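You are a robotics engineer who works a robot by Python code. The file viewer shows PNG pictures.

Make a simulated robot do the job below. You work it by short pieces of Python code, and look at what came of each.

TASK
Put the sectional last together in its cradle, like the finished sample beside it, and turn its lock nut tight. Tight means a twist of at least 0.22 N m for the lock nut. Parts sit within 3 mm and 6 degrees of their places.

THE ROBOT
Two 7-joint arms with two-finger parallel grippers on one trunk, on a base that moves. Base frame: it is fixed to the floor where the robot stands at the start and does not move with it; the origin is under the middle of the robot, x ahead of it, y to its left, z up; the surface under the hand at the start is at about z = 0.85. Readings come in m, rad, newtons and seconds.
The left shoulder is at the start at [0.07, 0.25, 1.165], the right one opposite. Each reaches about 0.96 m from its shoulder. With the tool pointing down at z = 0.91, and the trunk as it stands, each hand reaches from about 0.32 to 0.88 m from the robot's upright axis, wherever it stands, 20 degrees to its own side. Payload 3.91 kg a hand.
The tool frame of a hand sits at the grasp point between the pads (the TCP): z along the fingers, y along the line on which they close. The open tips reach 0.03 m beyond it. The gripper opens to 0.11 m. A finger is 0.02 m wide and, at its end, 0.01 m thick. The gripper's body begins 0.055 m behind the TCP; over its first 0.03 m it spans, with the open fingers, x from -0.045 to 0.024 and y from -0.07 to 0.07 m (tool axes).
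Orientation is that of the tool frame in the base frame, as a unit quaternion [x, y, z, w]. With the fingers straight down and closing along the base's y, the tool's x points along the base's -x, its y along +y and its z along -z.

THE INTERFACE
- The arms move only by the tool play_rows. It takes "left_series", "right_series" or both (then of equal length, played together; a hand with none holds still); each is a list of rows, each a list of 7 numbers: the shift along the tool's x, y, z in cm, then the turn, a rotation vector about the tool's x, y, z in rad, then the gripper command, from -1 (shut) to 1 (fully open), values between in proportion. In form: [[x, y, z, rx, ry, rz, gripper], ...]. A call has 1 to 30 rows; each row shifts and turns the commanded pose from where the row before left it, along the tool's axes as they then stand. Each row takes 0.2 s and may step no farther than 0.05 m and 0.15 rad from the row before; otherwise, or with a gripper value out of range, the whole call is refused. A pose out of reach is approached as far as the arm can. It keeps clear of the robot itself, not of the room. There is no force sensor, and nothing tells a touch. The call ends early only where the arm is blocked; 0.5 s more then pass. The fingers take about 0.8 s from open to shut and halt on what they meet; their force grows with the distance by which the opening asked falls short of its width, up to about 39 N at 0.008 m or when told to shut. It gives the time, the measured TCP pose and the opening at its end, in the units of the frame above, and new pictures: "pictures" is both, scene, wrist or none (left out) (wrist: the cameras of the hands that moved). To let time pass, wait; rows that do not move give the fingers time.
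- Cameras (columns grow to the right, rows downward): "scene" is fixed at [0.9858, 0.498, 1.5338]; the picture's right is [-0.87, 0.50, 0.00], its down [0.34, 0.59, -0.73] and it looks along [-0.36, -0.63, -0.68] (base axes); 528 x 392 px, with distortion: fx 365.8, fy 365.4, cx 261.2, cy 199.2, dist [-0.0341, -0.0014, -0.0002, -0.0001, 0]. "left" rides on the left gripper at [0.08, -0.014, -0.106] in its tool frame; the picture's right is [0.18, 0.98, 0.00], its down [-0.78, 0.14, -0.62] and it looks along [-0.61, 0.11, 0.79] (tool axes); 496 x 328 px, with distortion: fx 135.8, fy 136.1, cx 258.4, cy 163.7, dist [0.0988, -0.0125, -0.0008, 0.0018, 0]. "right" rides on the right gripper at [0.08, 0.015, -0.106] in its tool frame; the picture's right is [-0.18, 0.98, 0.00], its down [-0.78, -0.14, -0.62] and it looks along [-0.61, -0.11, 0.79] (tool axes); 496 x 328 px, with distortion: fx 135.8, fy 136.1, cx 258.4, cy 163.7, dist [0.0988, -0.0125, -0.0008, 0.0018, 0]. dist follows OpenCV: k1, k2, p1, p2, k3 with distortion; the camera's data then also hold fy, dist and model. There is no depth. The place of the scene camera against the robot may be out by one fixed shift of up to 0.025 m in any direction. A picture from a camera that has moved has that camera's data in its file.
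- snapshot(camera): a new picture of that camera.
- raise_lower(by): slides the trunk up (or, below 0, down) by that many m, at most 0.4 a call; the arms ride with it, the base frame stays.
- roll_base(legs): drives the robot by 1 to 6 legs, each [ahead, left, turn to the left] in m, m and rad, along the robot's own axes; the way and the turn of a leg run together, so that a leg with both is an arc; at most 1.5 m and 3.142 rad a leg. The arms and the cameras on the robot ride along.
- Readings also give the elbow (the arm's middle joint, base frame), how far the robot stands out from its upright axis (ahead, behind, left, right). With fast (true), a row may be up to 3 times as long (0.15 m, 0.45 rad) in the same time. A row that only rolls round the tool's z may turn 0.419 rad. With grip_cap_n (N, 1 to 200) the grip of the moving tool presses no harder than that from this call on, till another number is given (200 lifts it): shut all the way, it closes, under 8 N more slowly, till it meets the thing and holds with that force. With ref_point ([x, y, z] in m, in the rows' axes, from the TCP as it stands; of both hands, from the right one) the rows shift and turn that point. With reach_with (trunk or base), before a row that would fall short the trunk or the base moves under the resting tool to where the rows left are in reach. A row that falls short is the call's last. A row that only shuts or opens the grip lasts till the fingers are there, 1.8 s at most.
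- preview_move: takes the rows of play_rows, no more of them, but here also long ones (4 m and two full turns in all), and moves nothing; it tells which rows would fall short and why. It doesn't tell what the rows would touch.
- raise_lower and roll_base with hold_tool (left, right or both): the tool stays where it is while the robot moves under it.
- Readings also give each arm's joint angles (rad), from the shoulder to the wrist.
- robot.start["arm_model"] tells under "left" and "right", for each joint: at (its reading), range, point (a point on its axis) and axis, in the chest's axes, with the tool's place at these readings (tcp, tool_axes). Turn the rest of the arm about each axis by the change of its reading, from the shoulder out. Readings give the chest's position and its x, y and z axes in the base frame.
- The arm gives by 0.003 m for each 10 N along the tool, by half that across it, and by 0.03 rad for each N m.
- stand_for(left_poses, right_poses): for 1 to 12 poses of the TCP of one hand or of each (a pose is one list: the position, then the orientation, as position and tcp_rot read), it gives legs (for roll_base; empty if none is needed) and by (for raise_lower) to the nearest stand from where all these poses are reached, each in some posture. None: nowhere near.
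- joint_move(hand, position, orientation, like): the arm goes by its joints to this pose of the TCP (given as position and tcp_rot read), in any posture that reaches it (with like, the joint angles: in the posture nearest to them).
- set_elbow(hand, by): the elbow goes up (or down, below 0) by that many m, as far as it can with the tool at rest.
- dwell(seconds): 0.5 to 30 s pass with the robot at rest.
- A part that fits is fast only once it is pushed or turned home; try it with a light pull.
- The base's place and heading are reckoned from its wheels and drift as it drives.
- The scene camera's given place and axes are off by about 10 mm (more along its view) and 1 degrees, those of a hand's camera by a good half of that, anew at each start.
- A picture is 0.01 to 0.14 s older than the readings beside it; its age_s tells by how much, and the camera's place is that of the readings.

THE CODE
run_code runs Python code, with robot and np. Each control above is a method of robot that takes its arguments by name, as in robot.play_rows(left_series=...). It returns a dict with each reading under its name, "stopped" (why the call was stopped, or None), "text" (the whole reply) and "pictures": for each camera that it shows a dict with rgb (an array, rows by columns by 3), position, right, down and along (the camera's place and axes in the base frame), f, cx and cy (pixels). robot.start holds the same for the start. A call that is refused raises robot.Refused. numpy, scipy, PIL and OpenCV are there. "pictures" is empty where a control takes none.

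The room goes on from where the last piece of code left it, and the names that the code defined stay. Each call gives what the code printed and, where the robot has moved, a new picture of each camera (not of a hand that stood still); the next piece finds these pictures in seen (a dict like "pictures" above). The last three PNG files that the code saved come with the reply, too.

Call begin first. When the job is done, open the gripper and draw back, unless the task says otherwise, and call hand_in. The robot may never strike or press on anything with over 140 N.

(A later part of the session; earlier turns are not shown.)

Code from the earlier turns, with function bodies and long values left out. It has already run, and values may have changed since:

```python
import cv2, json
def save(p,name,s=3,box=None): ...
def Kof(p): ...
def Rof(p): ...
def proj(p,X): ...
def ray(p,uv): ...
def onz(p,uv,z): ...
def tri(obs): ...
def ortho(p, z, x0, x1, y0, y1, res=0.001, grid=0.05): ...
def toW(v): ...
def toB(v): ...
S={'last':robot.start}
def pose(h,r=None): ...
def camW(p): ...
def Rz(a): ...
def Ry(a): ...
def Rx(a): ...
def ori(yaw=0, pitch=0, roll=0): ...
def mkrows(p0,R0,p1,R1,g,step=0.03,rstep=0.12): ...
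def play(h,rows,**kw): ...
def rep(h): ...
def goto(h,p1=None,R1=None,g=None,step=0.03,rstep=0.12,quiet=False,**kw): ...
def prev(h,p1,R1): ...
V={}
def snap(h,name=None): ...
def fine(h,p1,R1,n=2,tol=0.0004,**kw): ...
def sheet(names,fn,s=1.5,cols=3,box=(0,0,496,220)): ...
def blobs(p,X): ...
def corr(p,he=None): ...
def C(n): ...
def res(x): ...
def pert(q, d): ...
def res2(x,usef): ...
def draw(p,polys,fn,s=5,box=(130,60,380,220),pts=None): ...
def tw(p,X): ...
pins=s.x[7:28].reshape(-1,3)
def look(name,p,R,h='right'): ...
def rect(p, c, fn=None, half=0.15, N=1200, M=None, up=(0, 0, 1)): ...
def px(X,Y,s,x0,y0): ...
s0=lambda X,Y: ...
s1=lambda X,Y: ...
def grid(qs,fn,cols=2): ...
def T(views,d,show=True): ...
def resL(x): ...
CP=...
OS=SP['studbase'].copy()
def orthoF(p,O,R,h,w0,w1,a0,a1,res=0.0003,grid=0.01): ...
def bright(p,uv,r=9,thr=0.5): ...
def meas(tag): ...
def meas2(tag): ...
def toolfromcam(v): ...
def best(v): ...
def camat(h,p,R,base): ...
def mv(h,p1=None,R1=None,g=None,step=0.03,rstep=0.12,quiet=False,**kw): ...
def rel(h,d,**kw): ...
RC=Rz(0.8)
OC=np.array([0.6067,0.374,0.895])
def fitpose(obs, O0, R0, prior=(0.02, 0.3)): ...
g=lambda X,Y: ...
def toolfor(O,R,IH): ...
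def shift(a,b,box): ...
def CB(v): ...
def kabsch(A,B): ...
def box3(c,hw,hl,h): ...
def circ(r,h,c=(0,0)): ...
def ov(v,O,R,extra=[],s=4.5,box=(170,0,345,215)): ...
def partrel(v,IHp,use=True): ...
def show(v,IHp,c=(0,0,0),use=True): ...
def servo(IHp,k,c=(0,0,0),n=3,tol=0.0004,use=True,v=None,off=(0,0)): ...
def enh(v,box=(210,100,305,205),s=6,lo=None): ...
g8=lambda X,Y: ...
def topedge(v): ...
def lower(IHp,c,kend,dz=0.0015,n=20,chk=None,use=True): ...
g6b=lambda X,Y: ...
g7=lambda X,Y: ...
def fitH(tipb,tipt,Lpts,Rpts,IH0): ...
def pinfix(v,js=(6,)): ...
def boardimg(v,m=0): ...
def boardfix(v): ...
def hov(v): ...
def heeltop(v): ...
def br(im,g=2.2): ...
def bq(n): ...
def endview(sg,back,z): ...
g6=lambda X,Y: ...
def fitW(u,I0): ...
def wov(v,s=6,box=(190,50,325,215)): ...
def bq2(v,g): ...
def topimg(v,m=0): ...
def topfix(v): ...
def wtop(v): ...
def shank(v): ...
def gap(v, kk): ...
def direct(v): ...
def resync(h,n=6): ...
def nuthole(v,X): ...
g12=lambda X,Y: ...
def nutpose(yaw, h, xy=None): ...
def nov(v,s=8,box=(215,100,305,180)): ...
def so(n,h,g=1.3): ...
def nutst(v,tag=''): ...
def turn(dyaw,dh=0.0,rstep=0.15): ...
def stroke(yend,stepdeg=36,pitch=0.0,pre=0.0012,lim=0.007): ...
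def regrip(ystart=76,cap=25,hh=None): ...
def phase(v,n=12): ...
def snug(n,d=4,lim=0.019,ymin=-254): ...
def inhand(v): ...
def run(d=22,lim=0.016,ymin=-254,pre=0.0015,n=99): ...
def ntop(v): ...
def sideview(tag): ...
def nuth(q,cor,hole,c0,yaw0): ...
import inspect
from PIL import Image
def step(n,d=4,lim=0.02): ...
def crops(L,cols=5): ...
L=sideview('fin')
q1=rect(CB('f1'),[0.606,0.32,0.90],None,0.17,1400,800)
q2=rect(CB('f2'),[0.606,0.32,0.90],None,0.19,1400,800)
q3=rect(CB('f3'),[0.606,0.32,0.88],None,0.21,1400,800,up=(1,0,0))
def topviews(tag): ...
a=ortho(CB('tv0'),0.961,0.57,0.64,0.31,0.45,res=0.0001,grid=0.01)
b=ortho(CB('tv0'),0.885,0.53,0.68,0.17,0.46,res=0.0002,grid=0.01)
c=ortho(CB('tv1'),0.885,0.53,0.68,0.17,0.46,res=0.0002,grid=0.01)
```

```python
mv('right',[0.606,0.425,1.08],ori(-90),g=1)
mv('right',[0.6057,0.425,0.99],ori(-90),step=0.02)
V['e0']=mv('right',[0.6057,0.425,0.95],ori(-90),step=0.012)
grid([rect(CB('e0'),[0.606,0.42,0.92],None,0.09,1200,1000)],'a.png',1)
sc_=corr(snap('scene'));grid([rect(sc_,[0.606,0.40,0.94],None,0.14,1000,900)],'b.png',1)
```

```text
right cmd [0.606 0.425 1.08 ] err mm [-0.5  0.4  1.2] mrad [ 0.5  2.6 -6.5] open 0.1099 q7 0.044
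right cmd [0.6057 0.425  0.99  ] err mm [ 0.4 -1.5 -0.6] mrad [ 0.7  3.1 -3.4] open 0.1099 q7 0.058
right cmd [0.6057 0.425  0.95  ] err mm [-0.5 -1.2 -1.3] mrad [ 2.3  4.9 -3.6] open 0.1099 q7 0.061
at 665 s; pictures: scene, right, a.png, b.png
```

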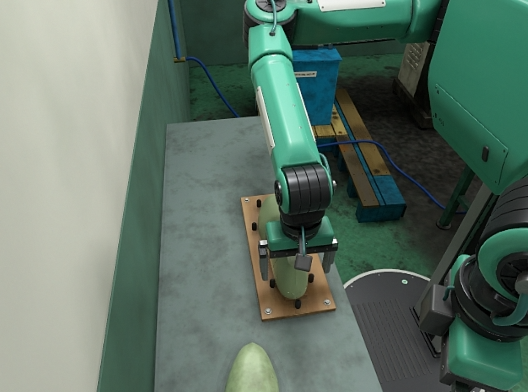

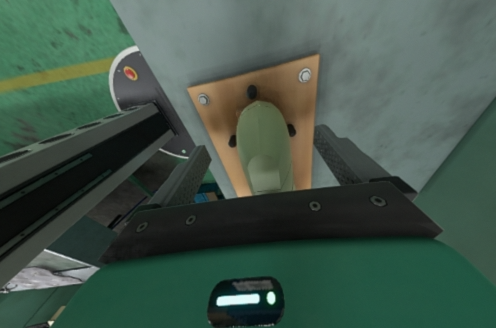

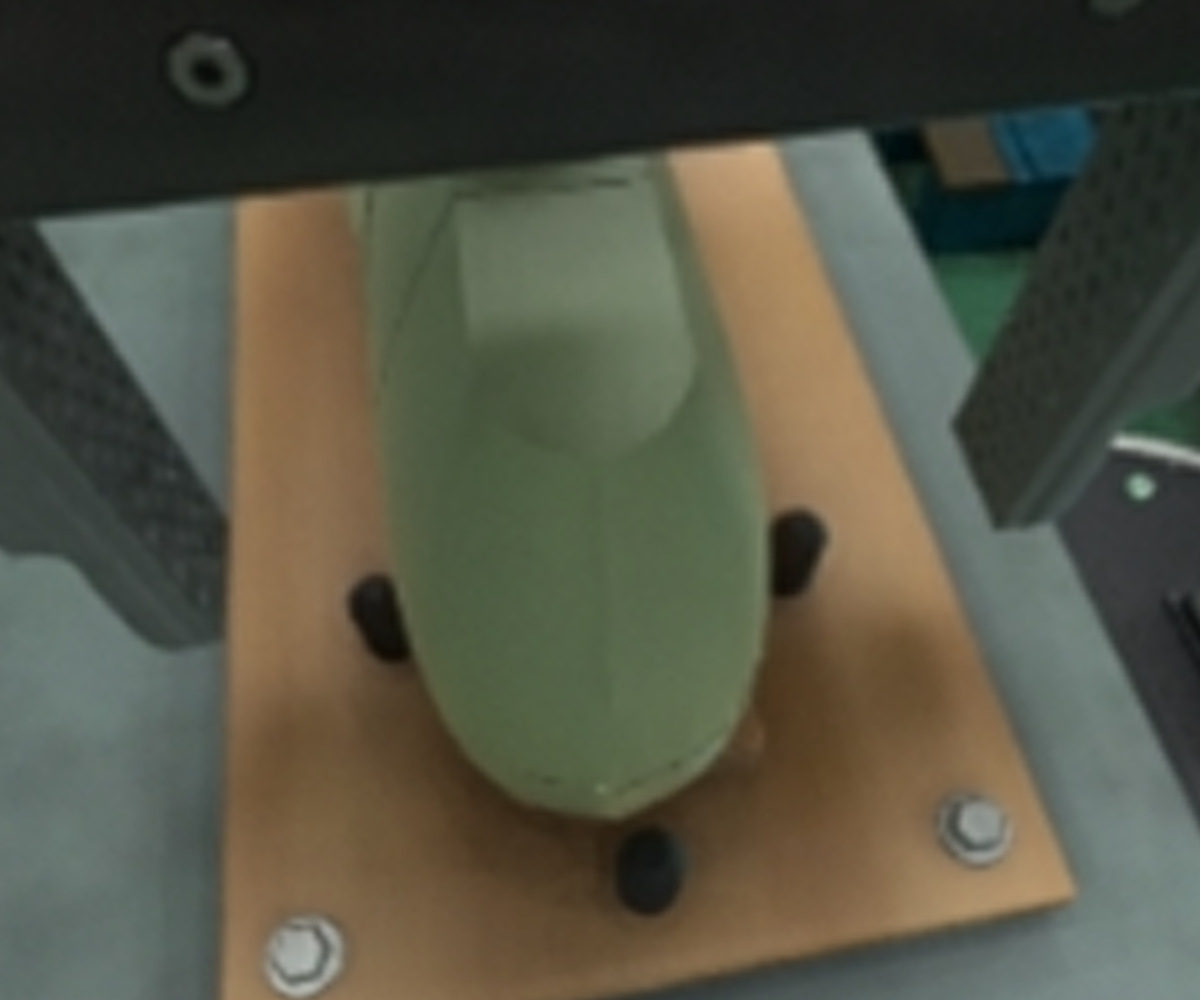

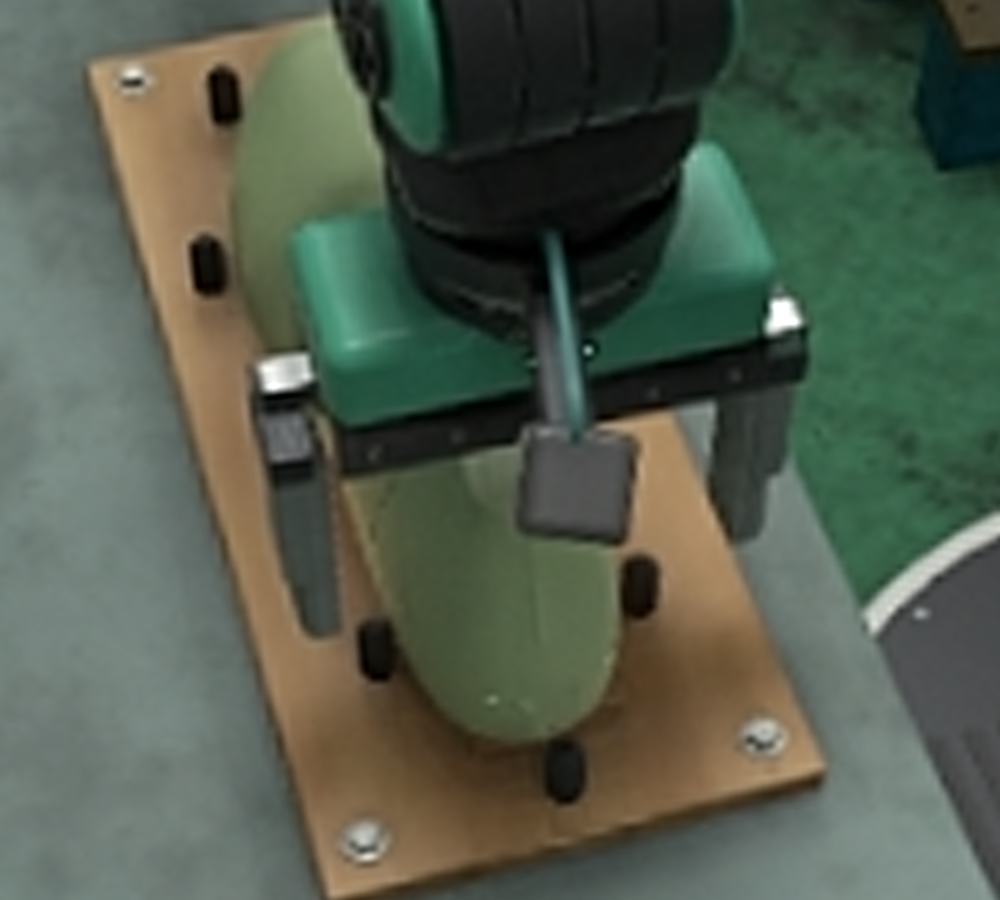

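```python
V['e1']=mv('right',[0.6060,0.425,0.935],ori(-90),step=0.008)
play('right',[[0,0,0,0,0,0,0.45]],grip_cap_n=7)
print(S['last']['right_opening'])
for g_ in [0.35,0.28,0.21,0.14,0.05]:
    play('right',[[0,0,0,0,0,0,g_]]*2,grip_cap_n=7);print(g_,S['last']['right_opening'])
V['e2']=mv('right')
play('right',[[0,0,0,0,0,0,0.4]]*2);play('right',[[0,0,0,0,0,0,1]]*2)
V['e3']=mv('right')
grid([rect(CB(k_),[0.606,0.43,0.905],None,0.06,590,700) for k_ in ['e1','e2','e3']],'a.png',3)
```

```text
right cmd [0.606 0.425 0.935] err mm [ 0.2 -0.2 -0.3] mrad [ 0.6  4.1 -3. ] open 0.1099 q7 0.061
0.0802
0.35 0.0741
0.28 0.0702
0.21 0.0665
0.14 0.0643
0.05 0.0604
right cmd [0.606 0.425 0.935] err mm [ 0.1 -0.2 -0.4] mrad [ 0.9  1.3 -1.4] open 0.0604 q7 0.061
right cmd [0.606 0.425 0.935] err mm [ 0.5 -0.2 -0.6] mrad [ 0.5  4.1 -1.3] open 0.1098 q7 0.059
at 674 s; pictures: scene, right, a.png
```

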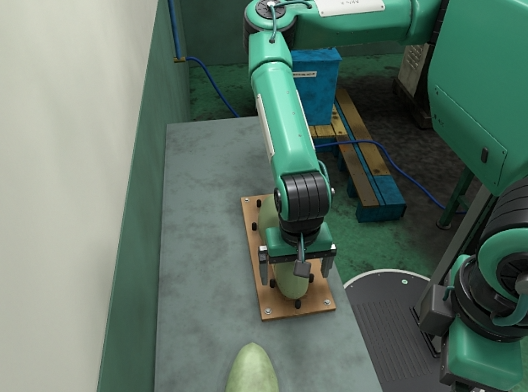

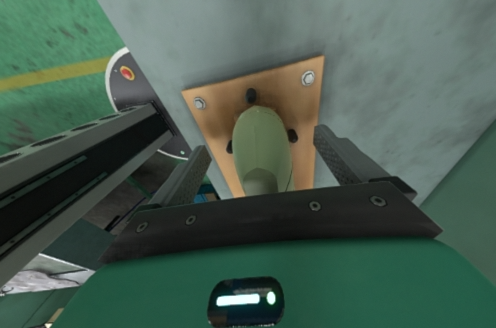

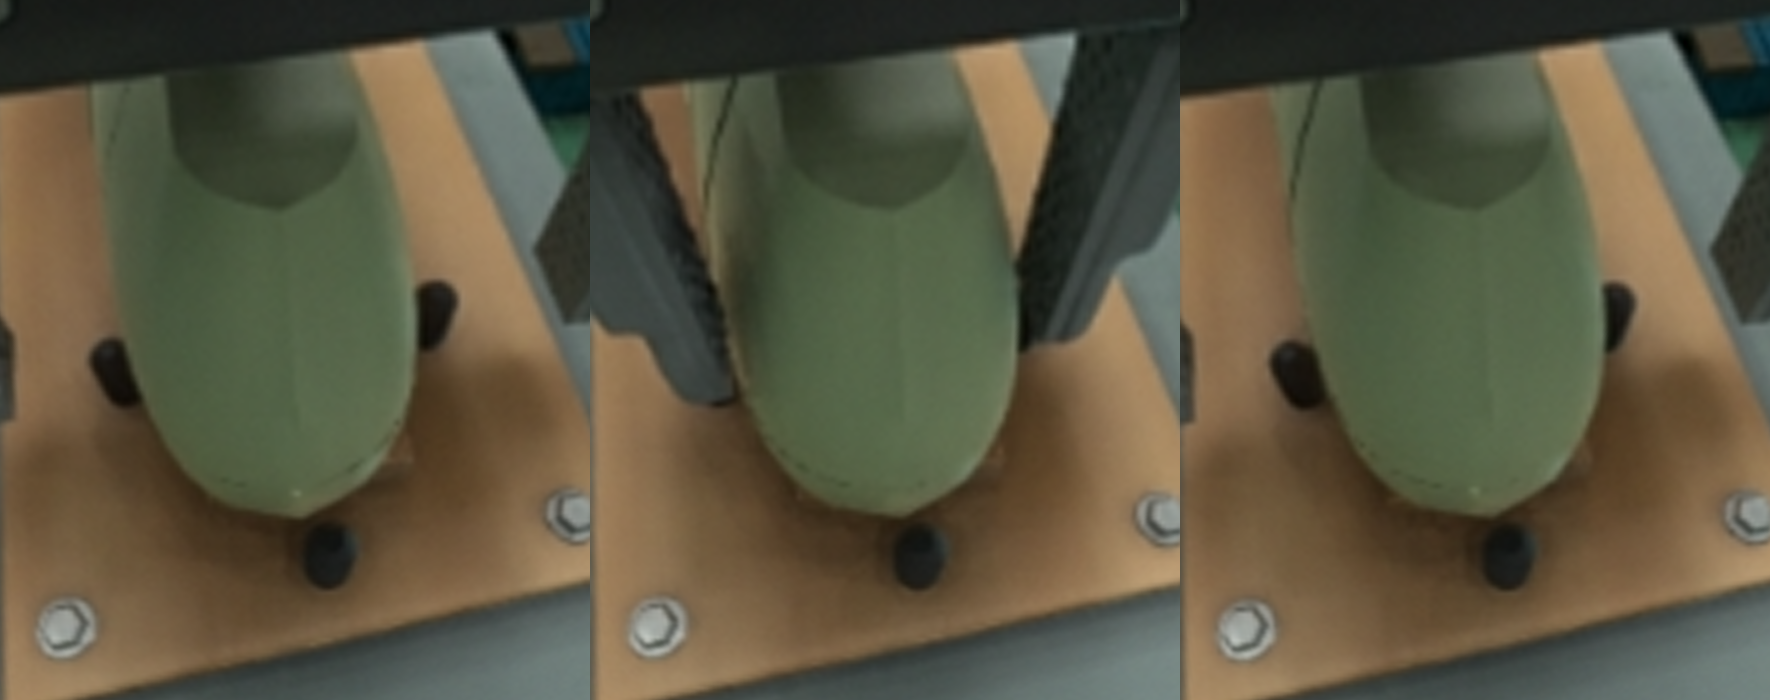

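```python
mv('right',[0.606,0.425,1.08],ori(-90),step=0.02)
topviews('tw')
a=ortho(CB('tw0'),0.961,0.57,0.64,0.31,0.45,res=0.0001,grid=0.01)
b=ortho(CB('tw0'),0.885,0.53,0.68,0.17,0.46,res=0.0002,grid=0.01)
c=ortho(CB('tw1'),0.885,0.53,0.68,0.14,0.43,res=0.0002,grid=0.01)
grid([a],'a.png',1);grid([b],'b.png',1);grid([c],'c.png',1)
```

```text
right cmd [0.606 0.425 1.08 ] err mm [-1.2  0.3  0.2] mrad [-1.1  2.3 -1.1] open 0.1098 q7 0.042
right cmd [0.6664 0.37   1.0717] err mm [-0.3 -0.5 -0.5] mrad [ 1.3 -0.4  3.2] open 0.1098 q7 -1.785
right cmd [0.6664 0.215  1.0717] err mm [-0.1  0.4 -0.5] mrad [ 4.1 -2.   1.1] open 0.1098 q7 -1.901
at 681 s; pictures: scene, right, a.png, b.png, c.png
```

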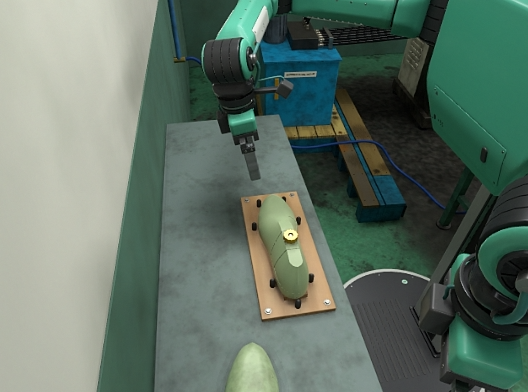

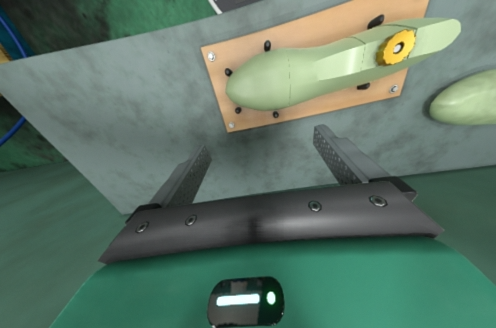

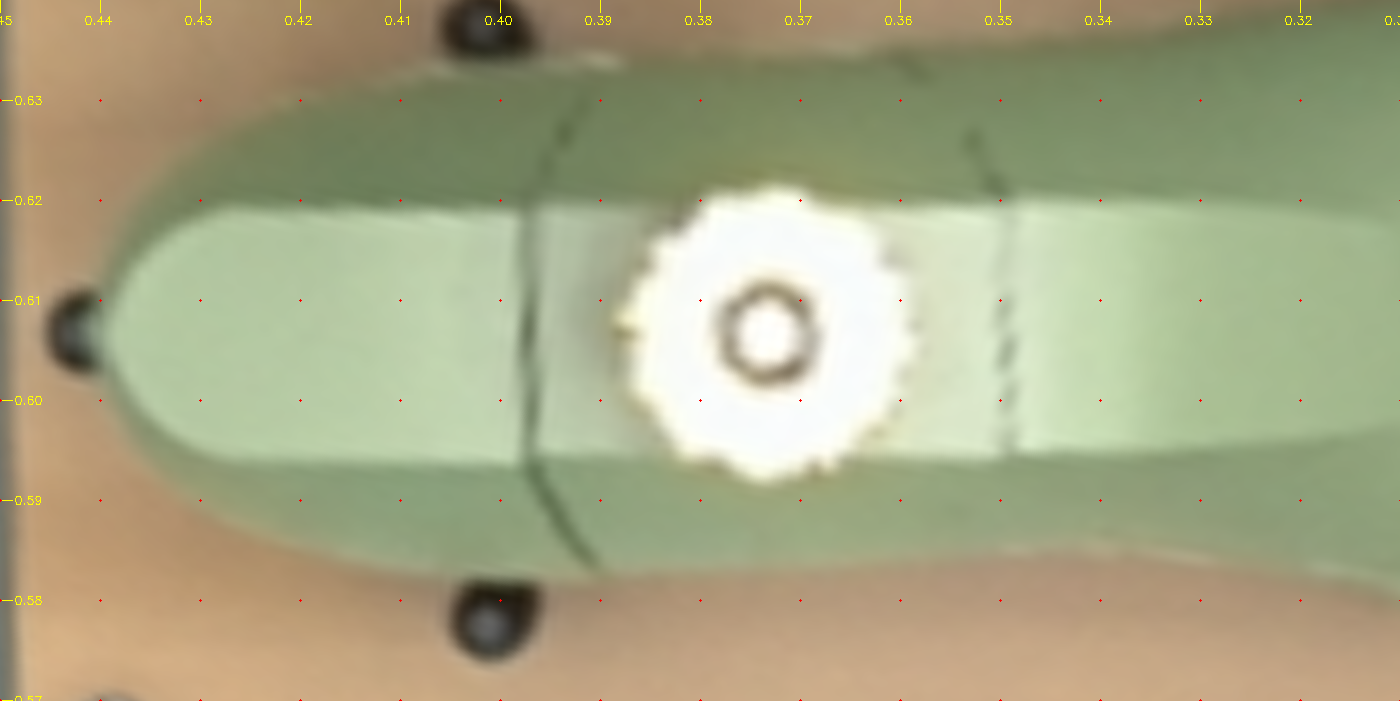

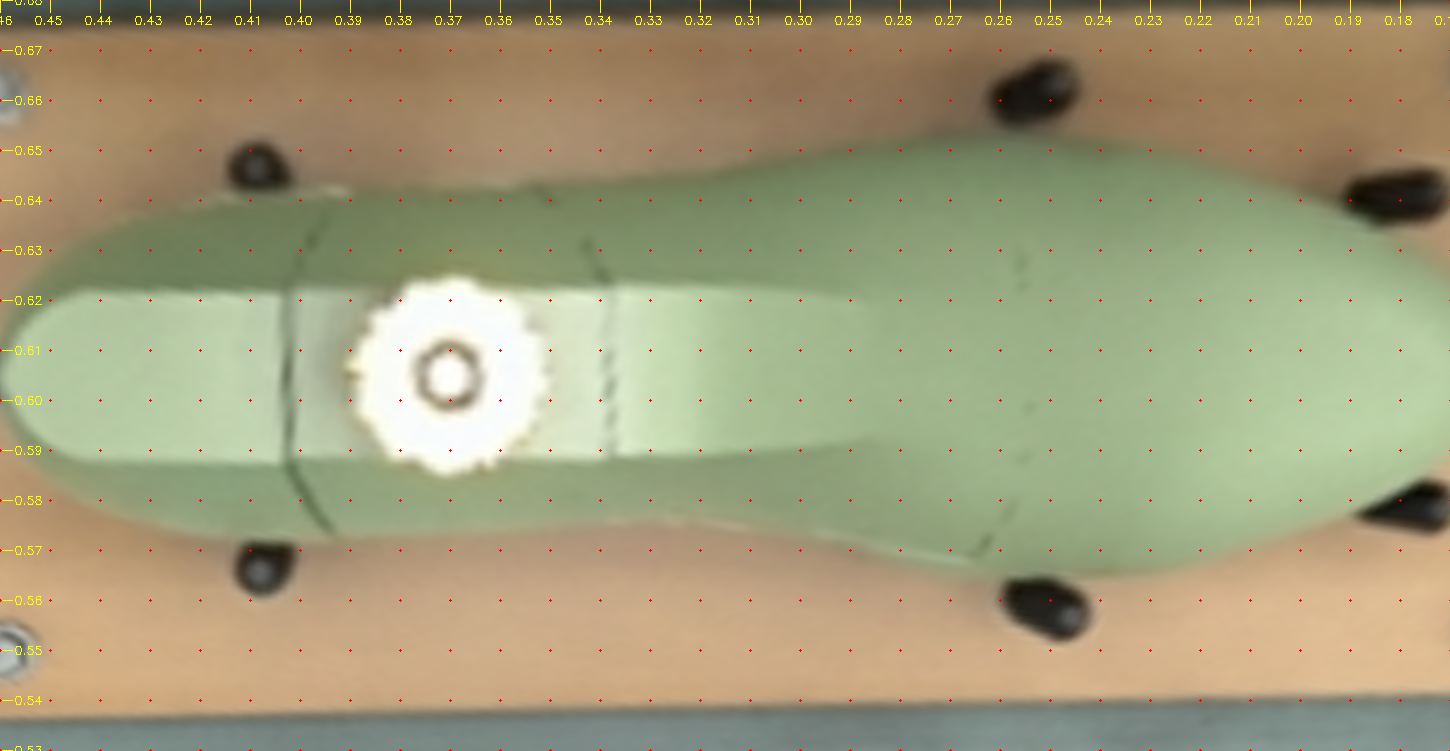

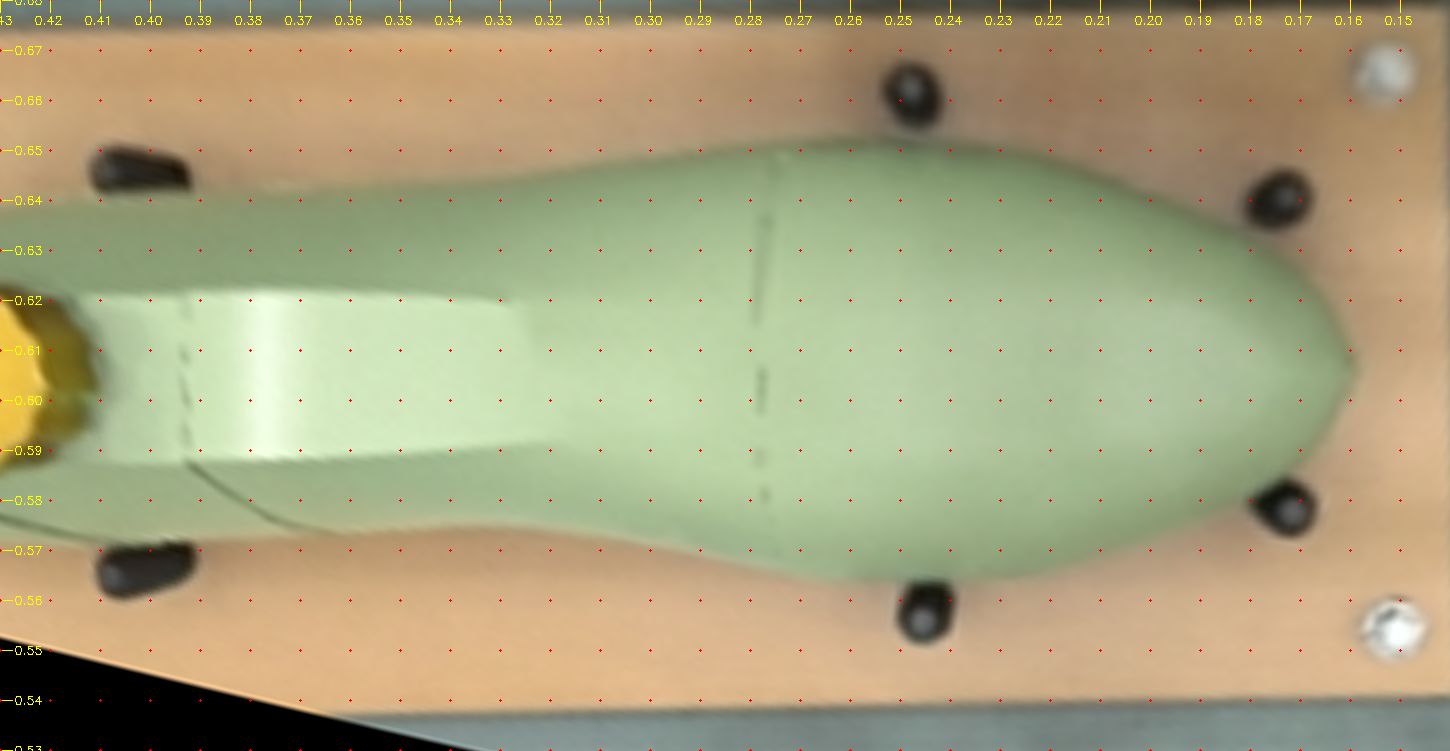

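```python
V['g9']=mv('right',[0.54,0.32,1.06],ori(0,25))
grid([rect(CB('g9'),[0.606,0.32,0.90],None,0.19,1400,800)],'a.png',1)
V['g10']=mv('right',[0.50,0.15,1.16],ori(0,0),g=1)
robot.dwell(seconds=2)
s_=snap('scene');Image.fromarray(cv2.resize(s_['rgb'],None,fx=2.5,fy=2.5,interpolation=cv2.INTER_CUBIC)).save('b.png')
l_=snap('left');Image.fromarray(cv2.resize(l_['rgb'],None,fx=2.5,fy=2.5,interpolation=cv2.INTER_CUBIC)).save('c.png')
print(S['last']['right_opening'],S['last']['left_opening'])
```

```text
right cmd [0.54 0.32 1.06] err mm [ 1.4  0.3 -0.1] mrad [ 6.4  1.7 -4.2] open 0.1098 q7 -1.075
right cmd [0.5  0.15 1.16] err mm [-1.1 -0.3 -1.1] mrad [ 3.1 -0.7  2.5] open 0.1098 q7 -1.546
0.1098 0.1101
at 687 s; pictures: scene, right, a.png, b.png, c.png
```

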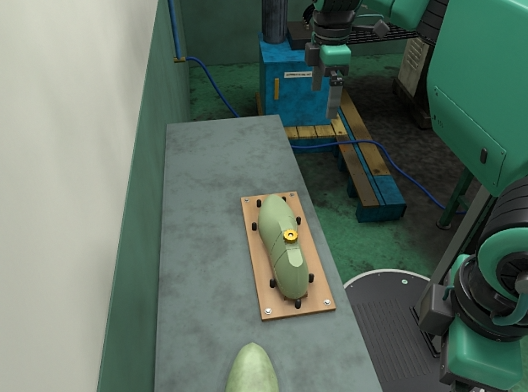

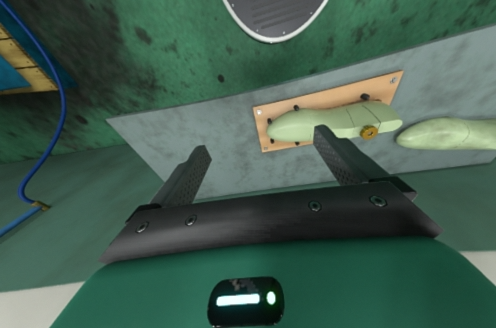

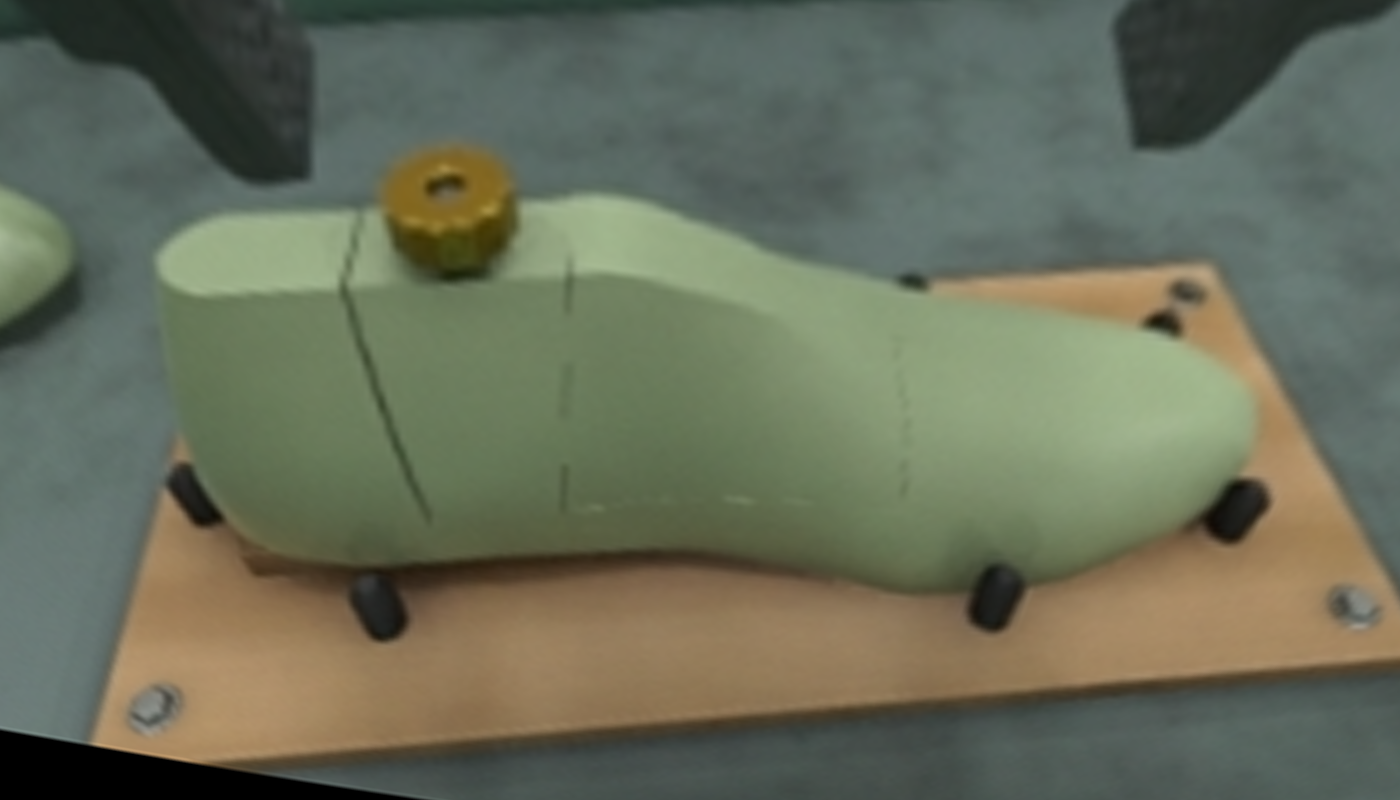

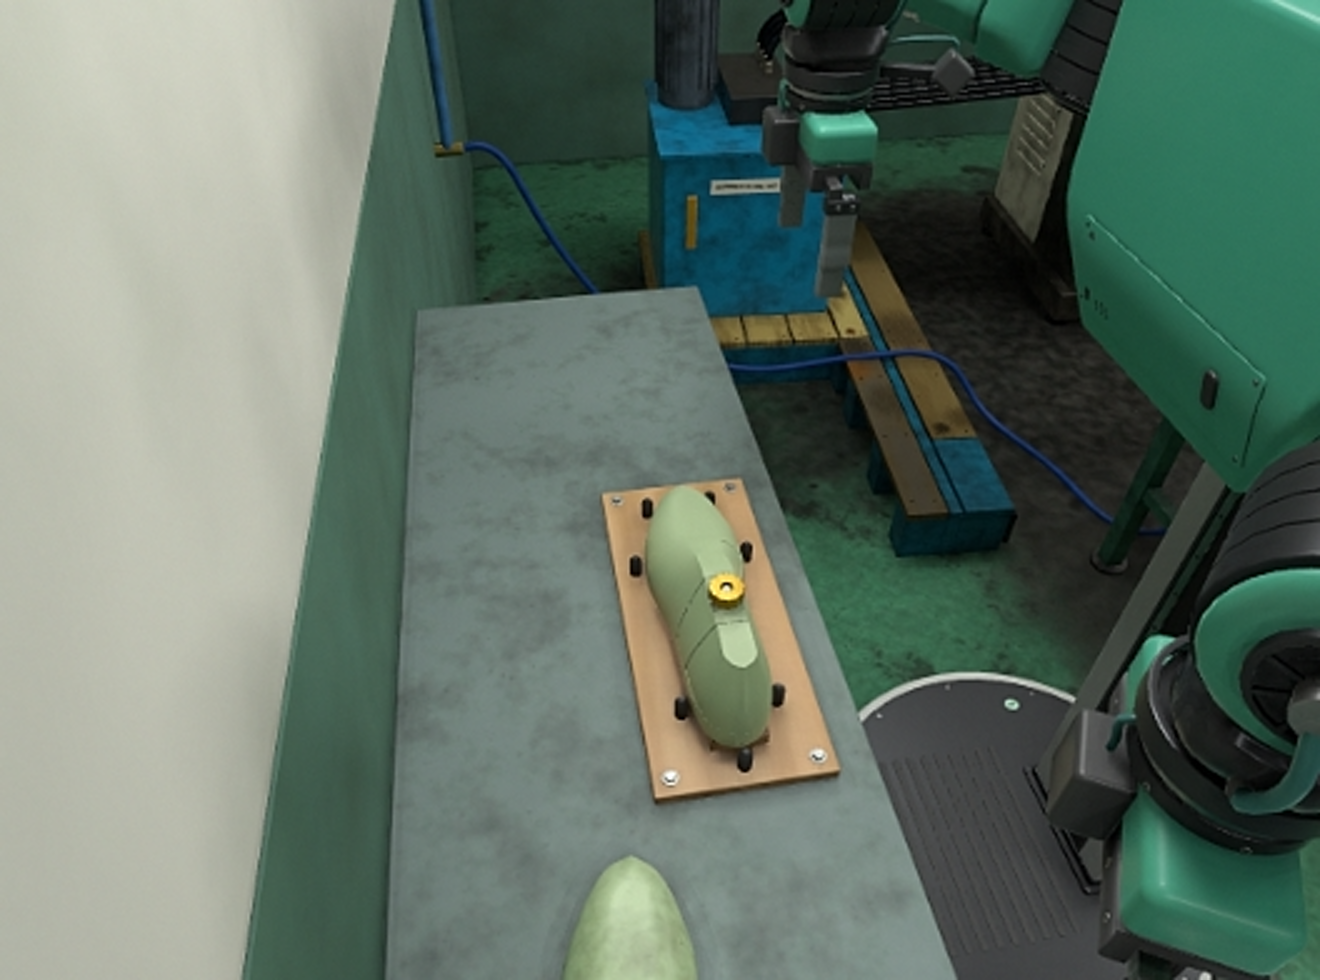

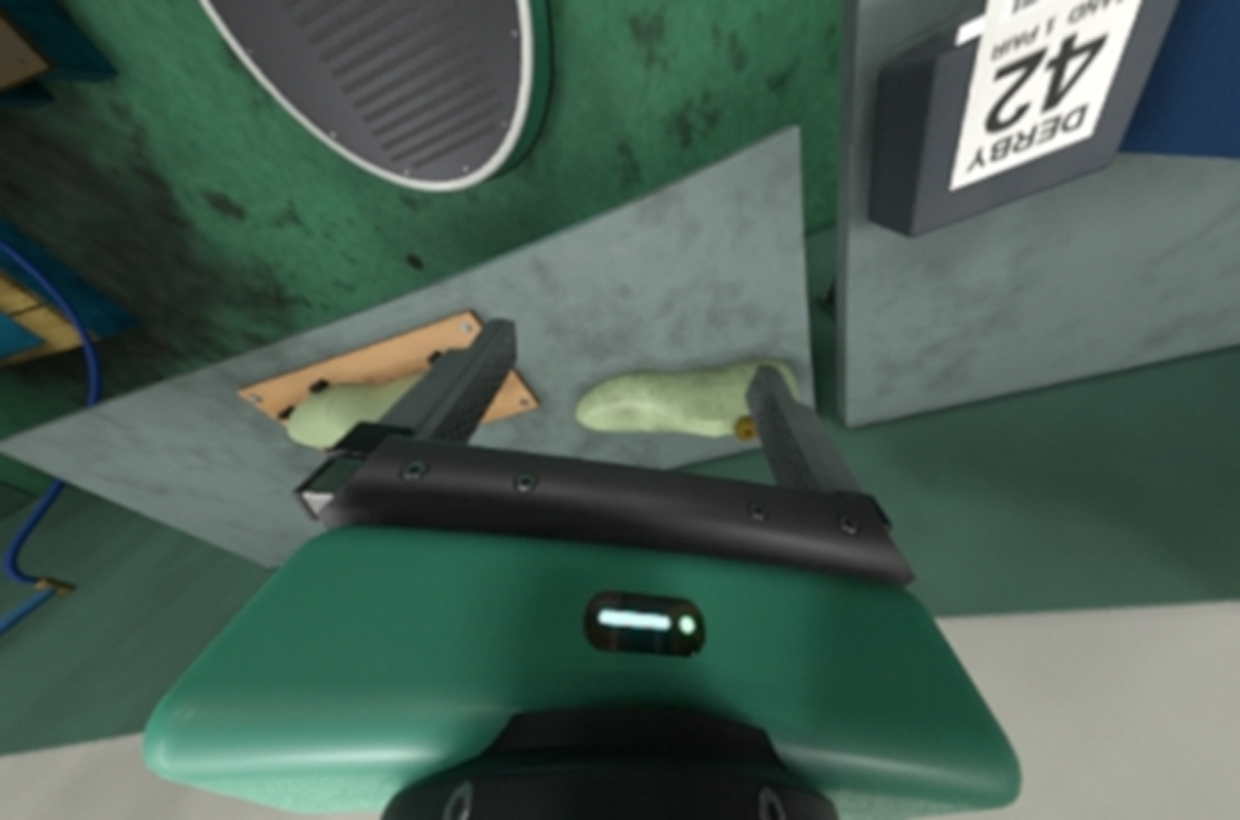

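Request:
hand_in()

```text
Handed in.
```

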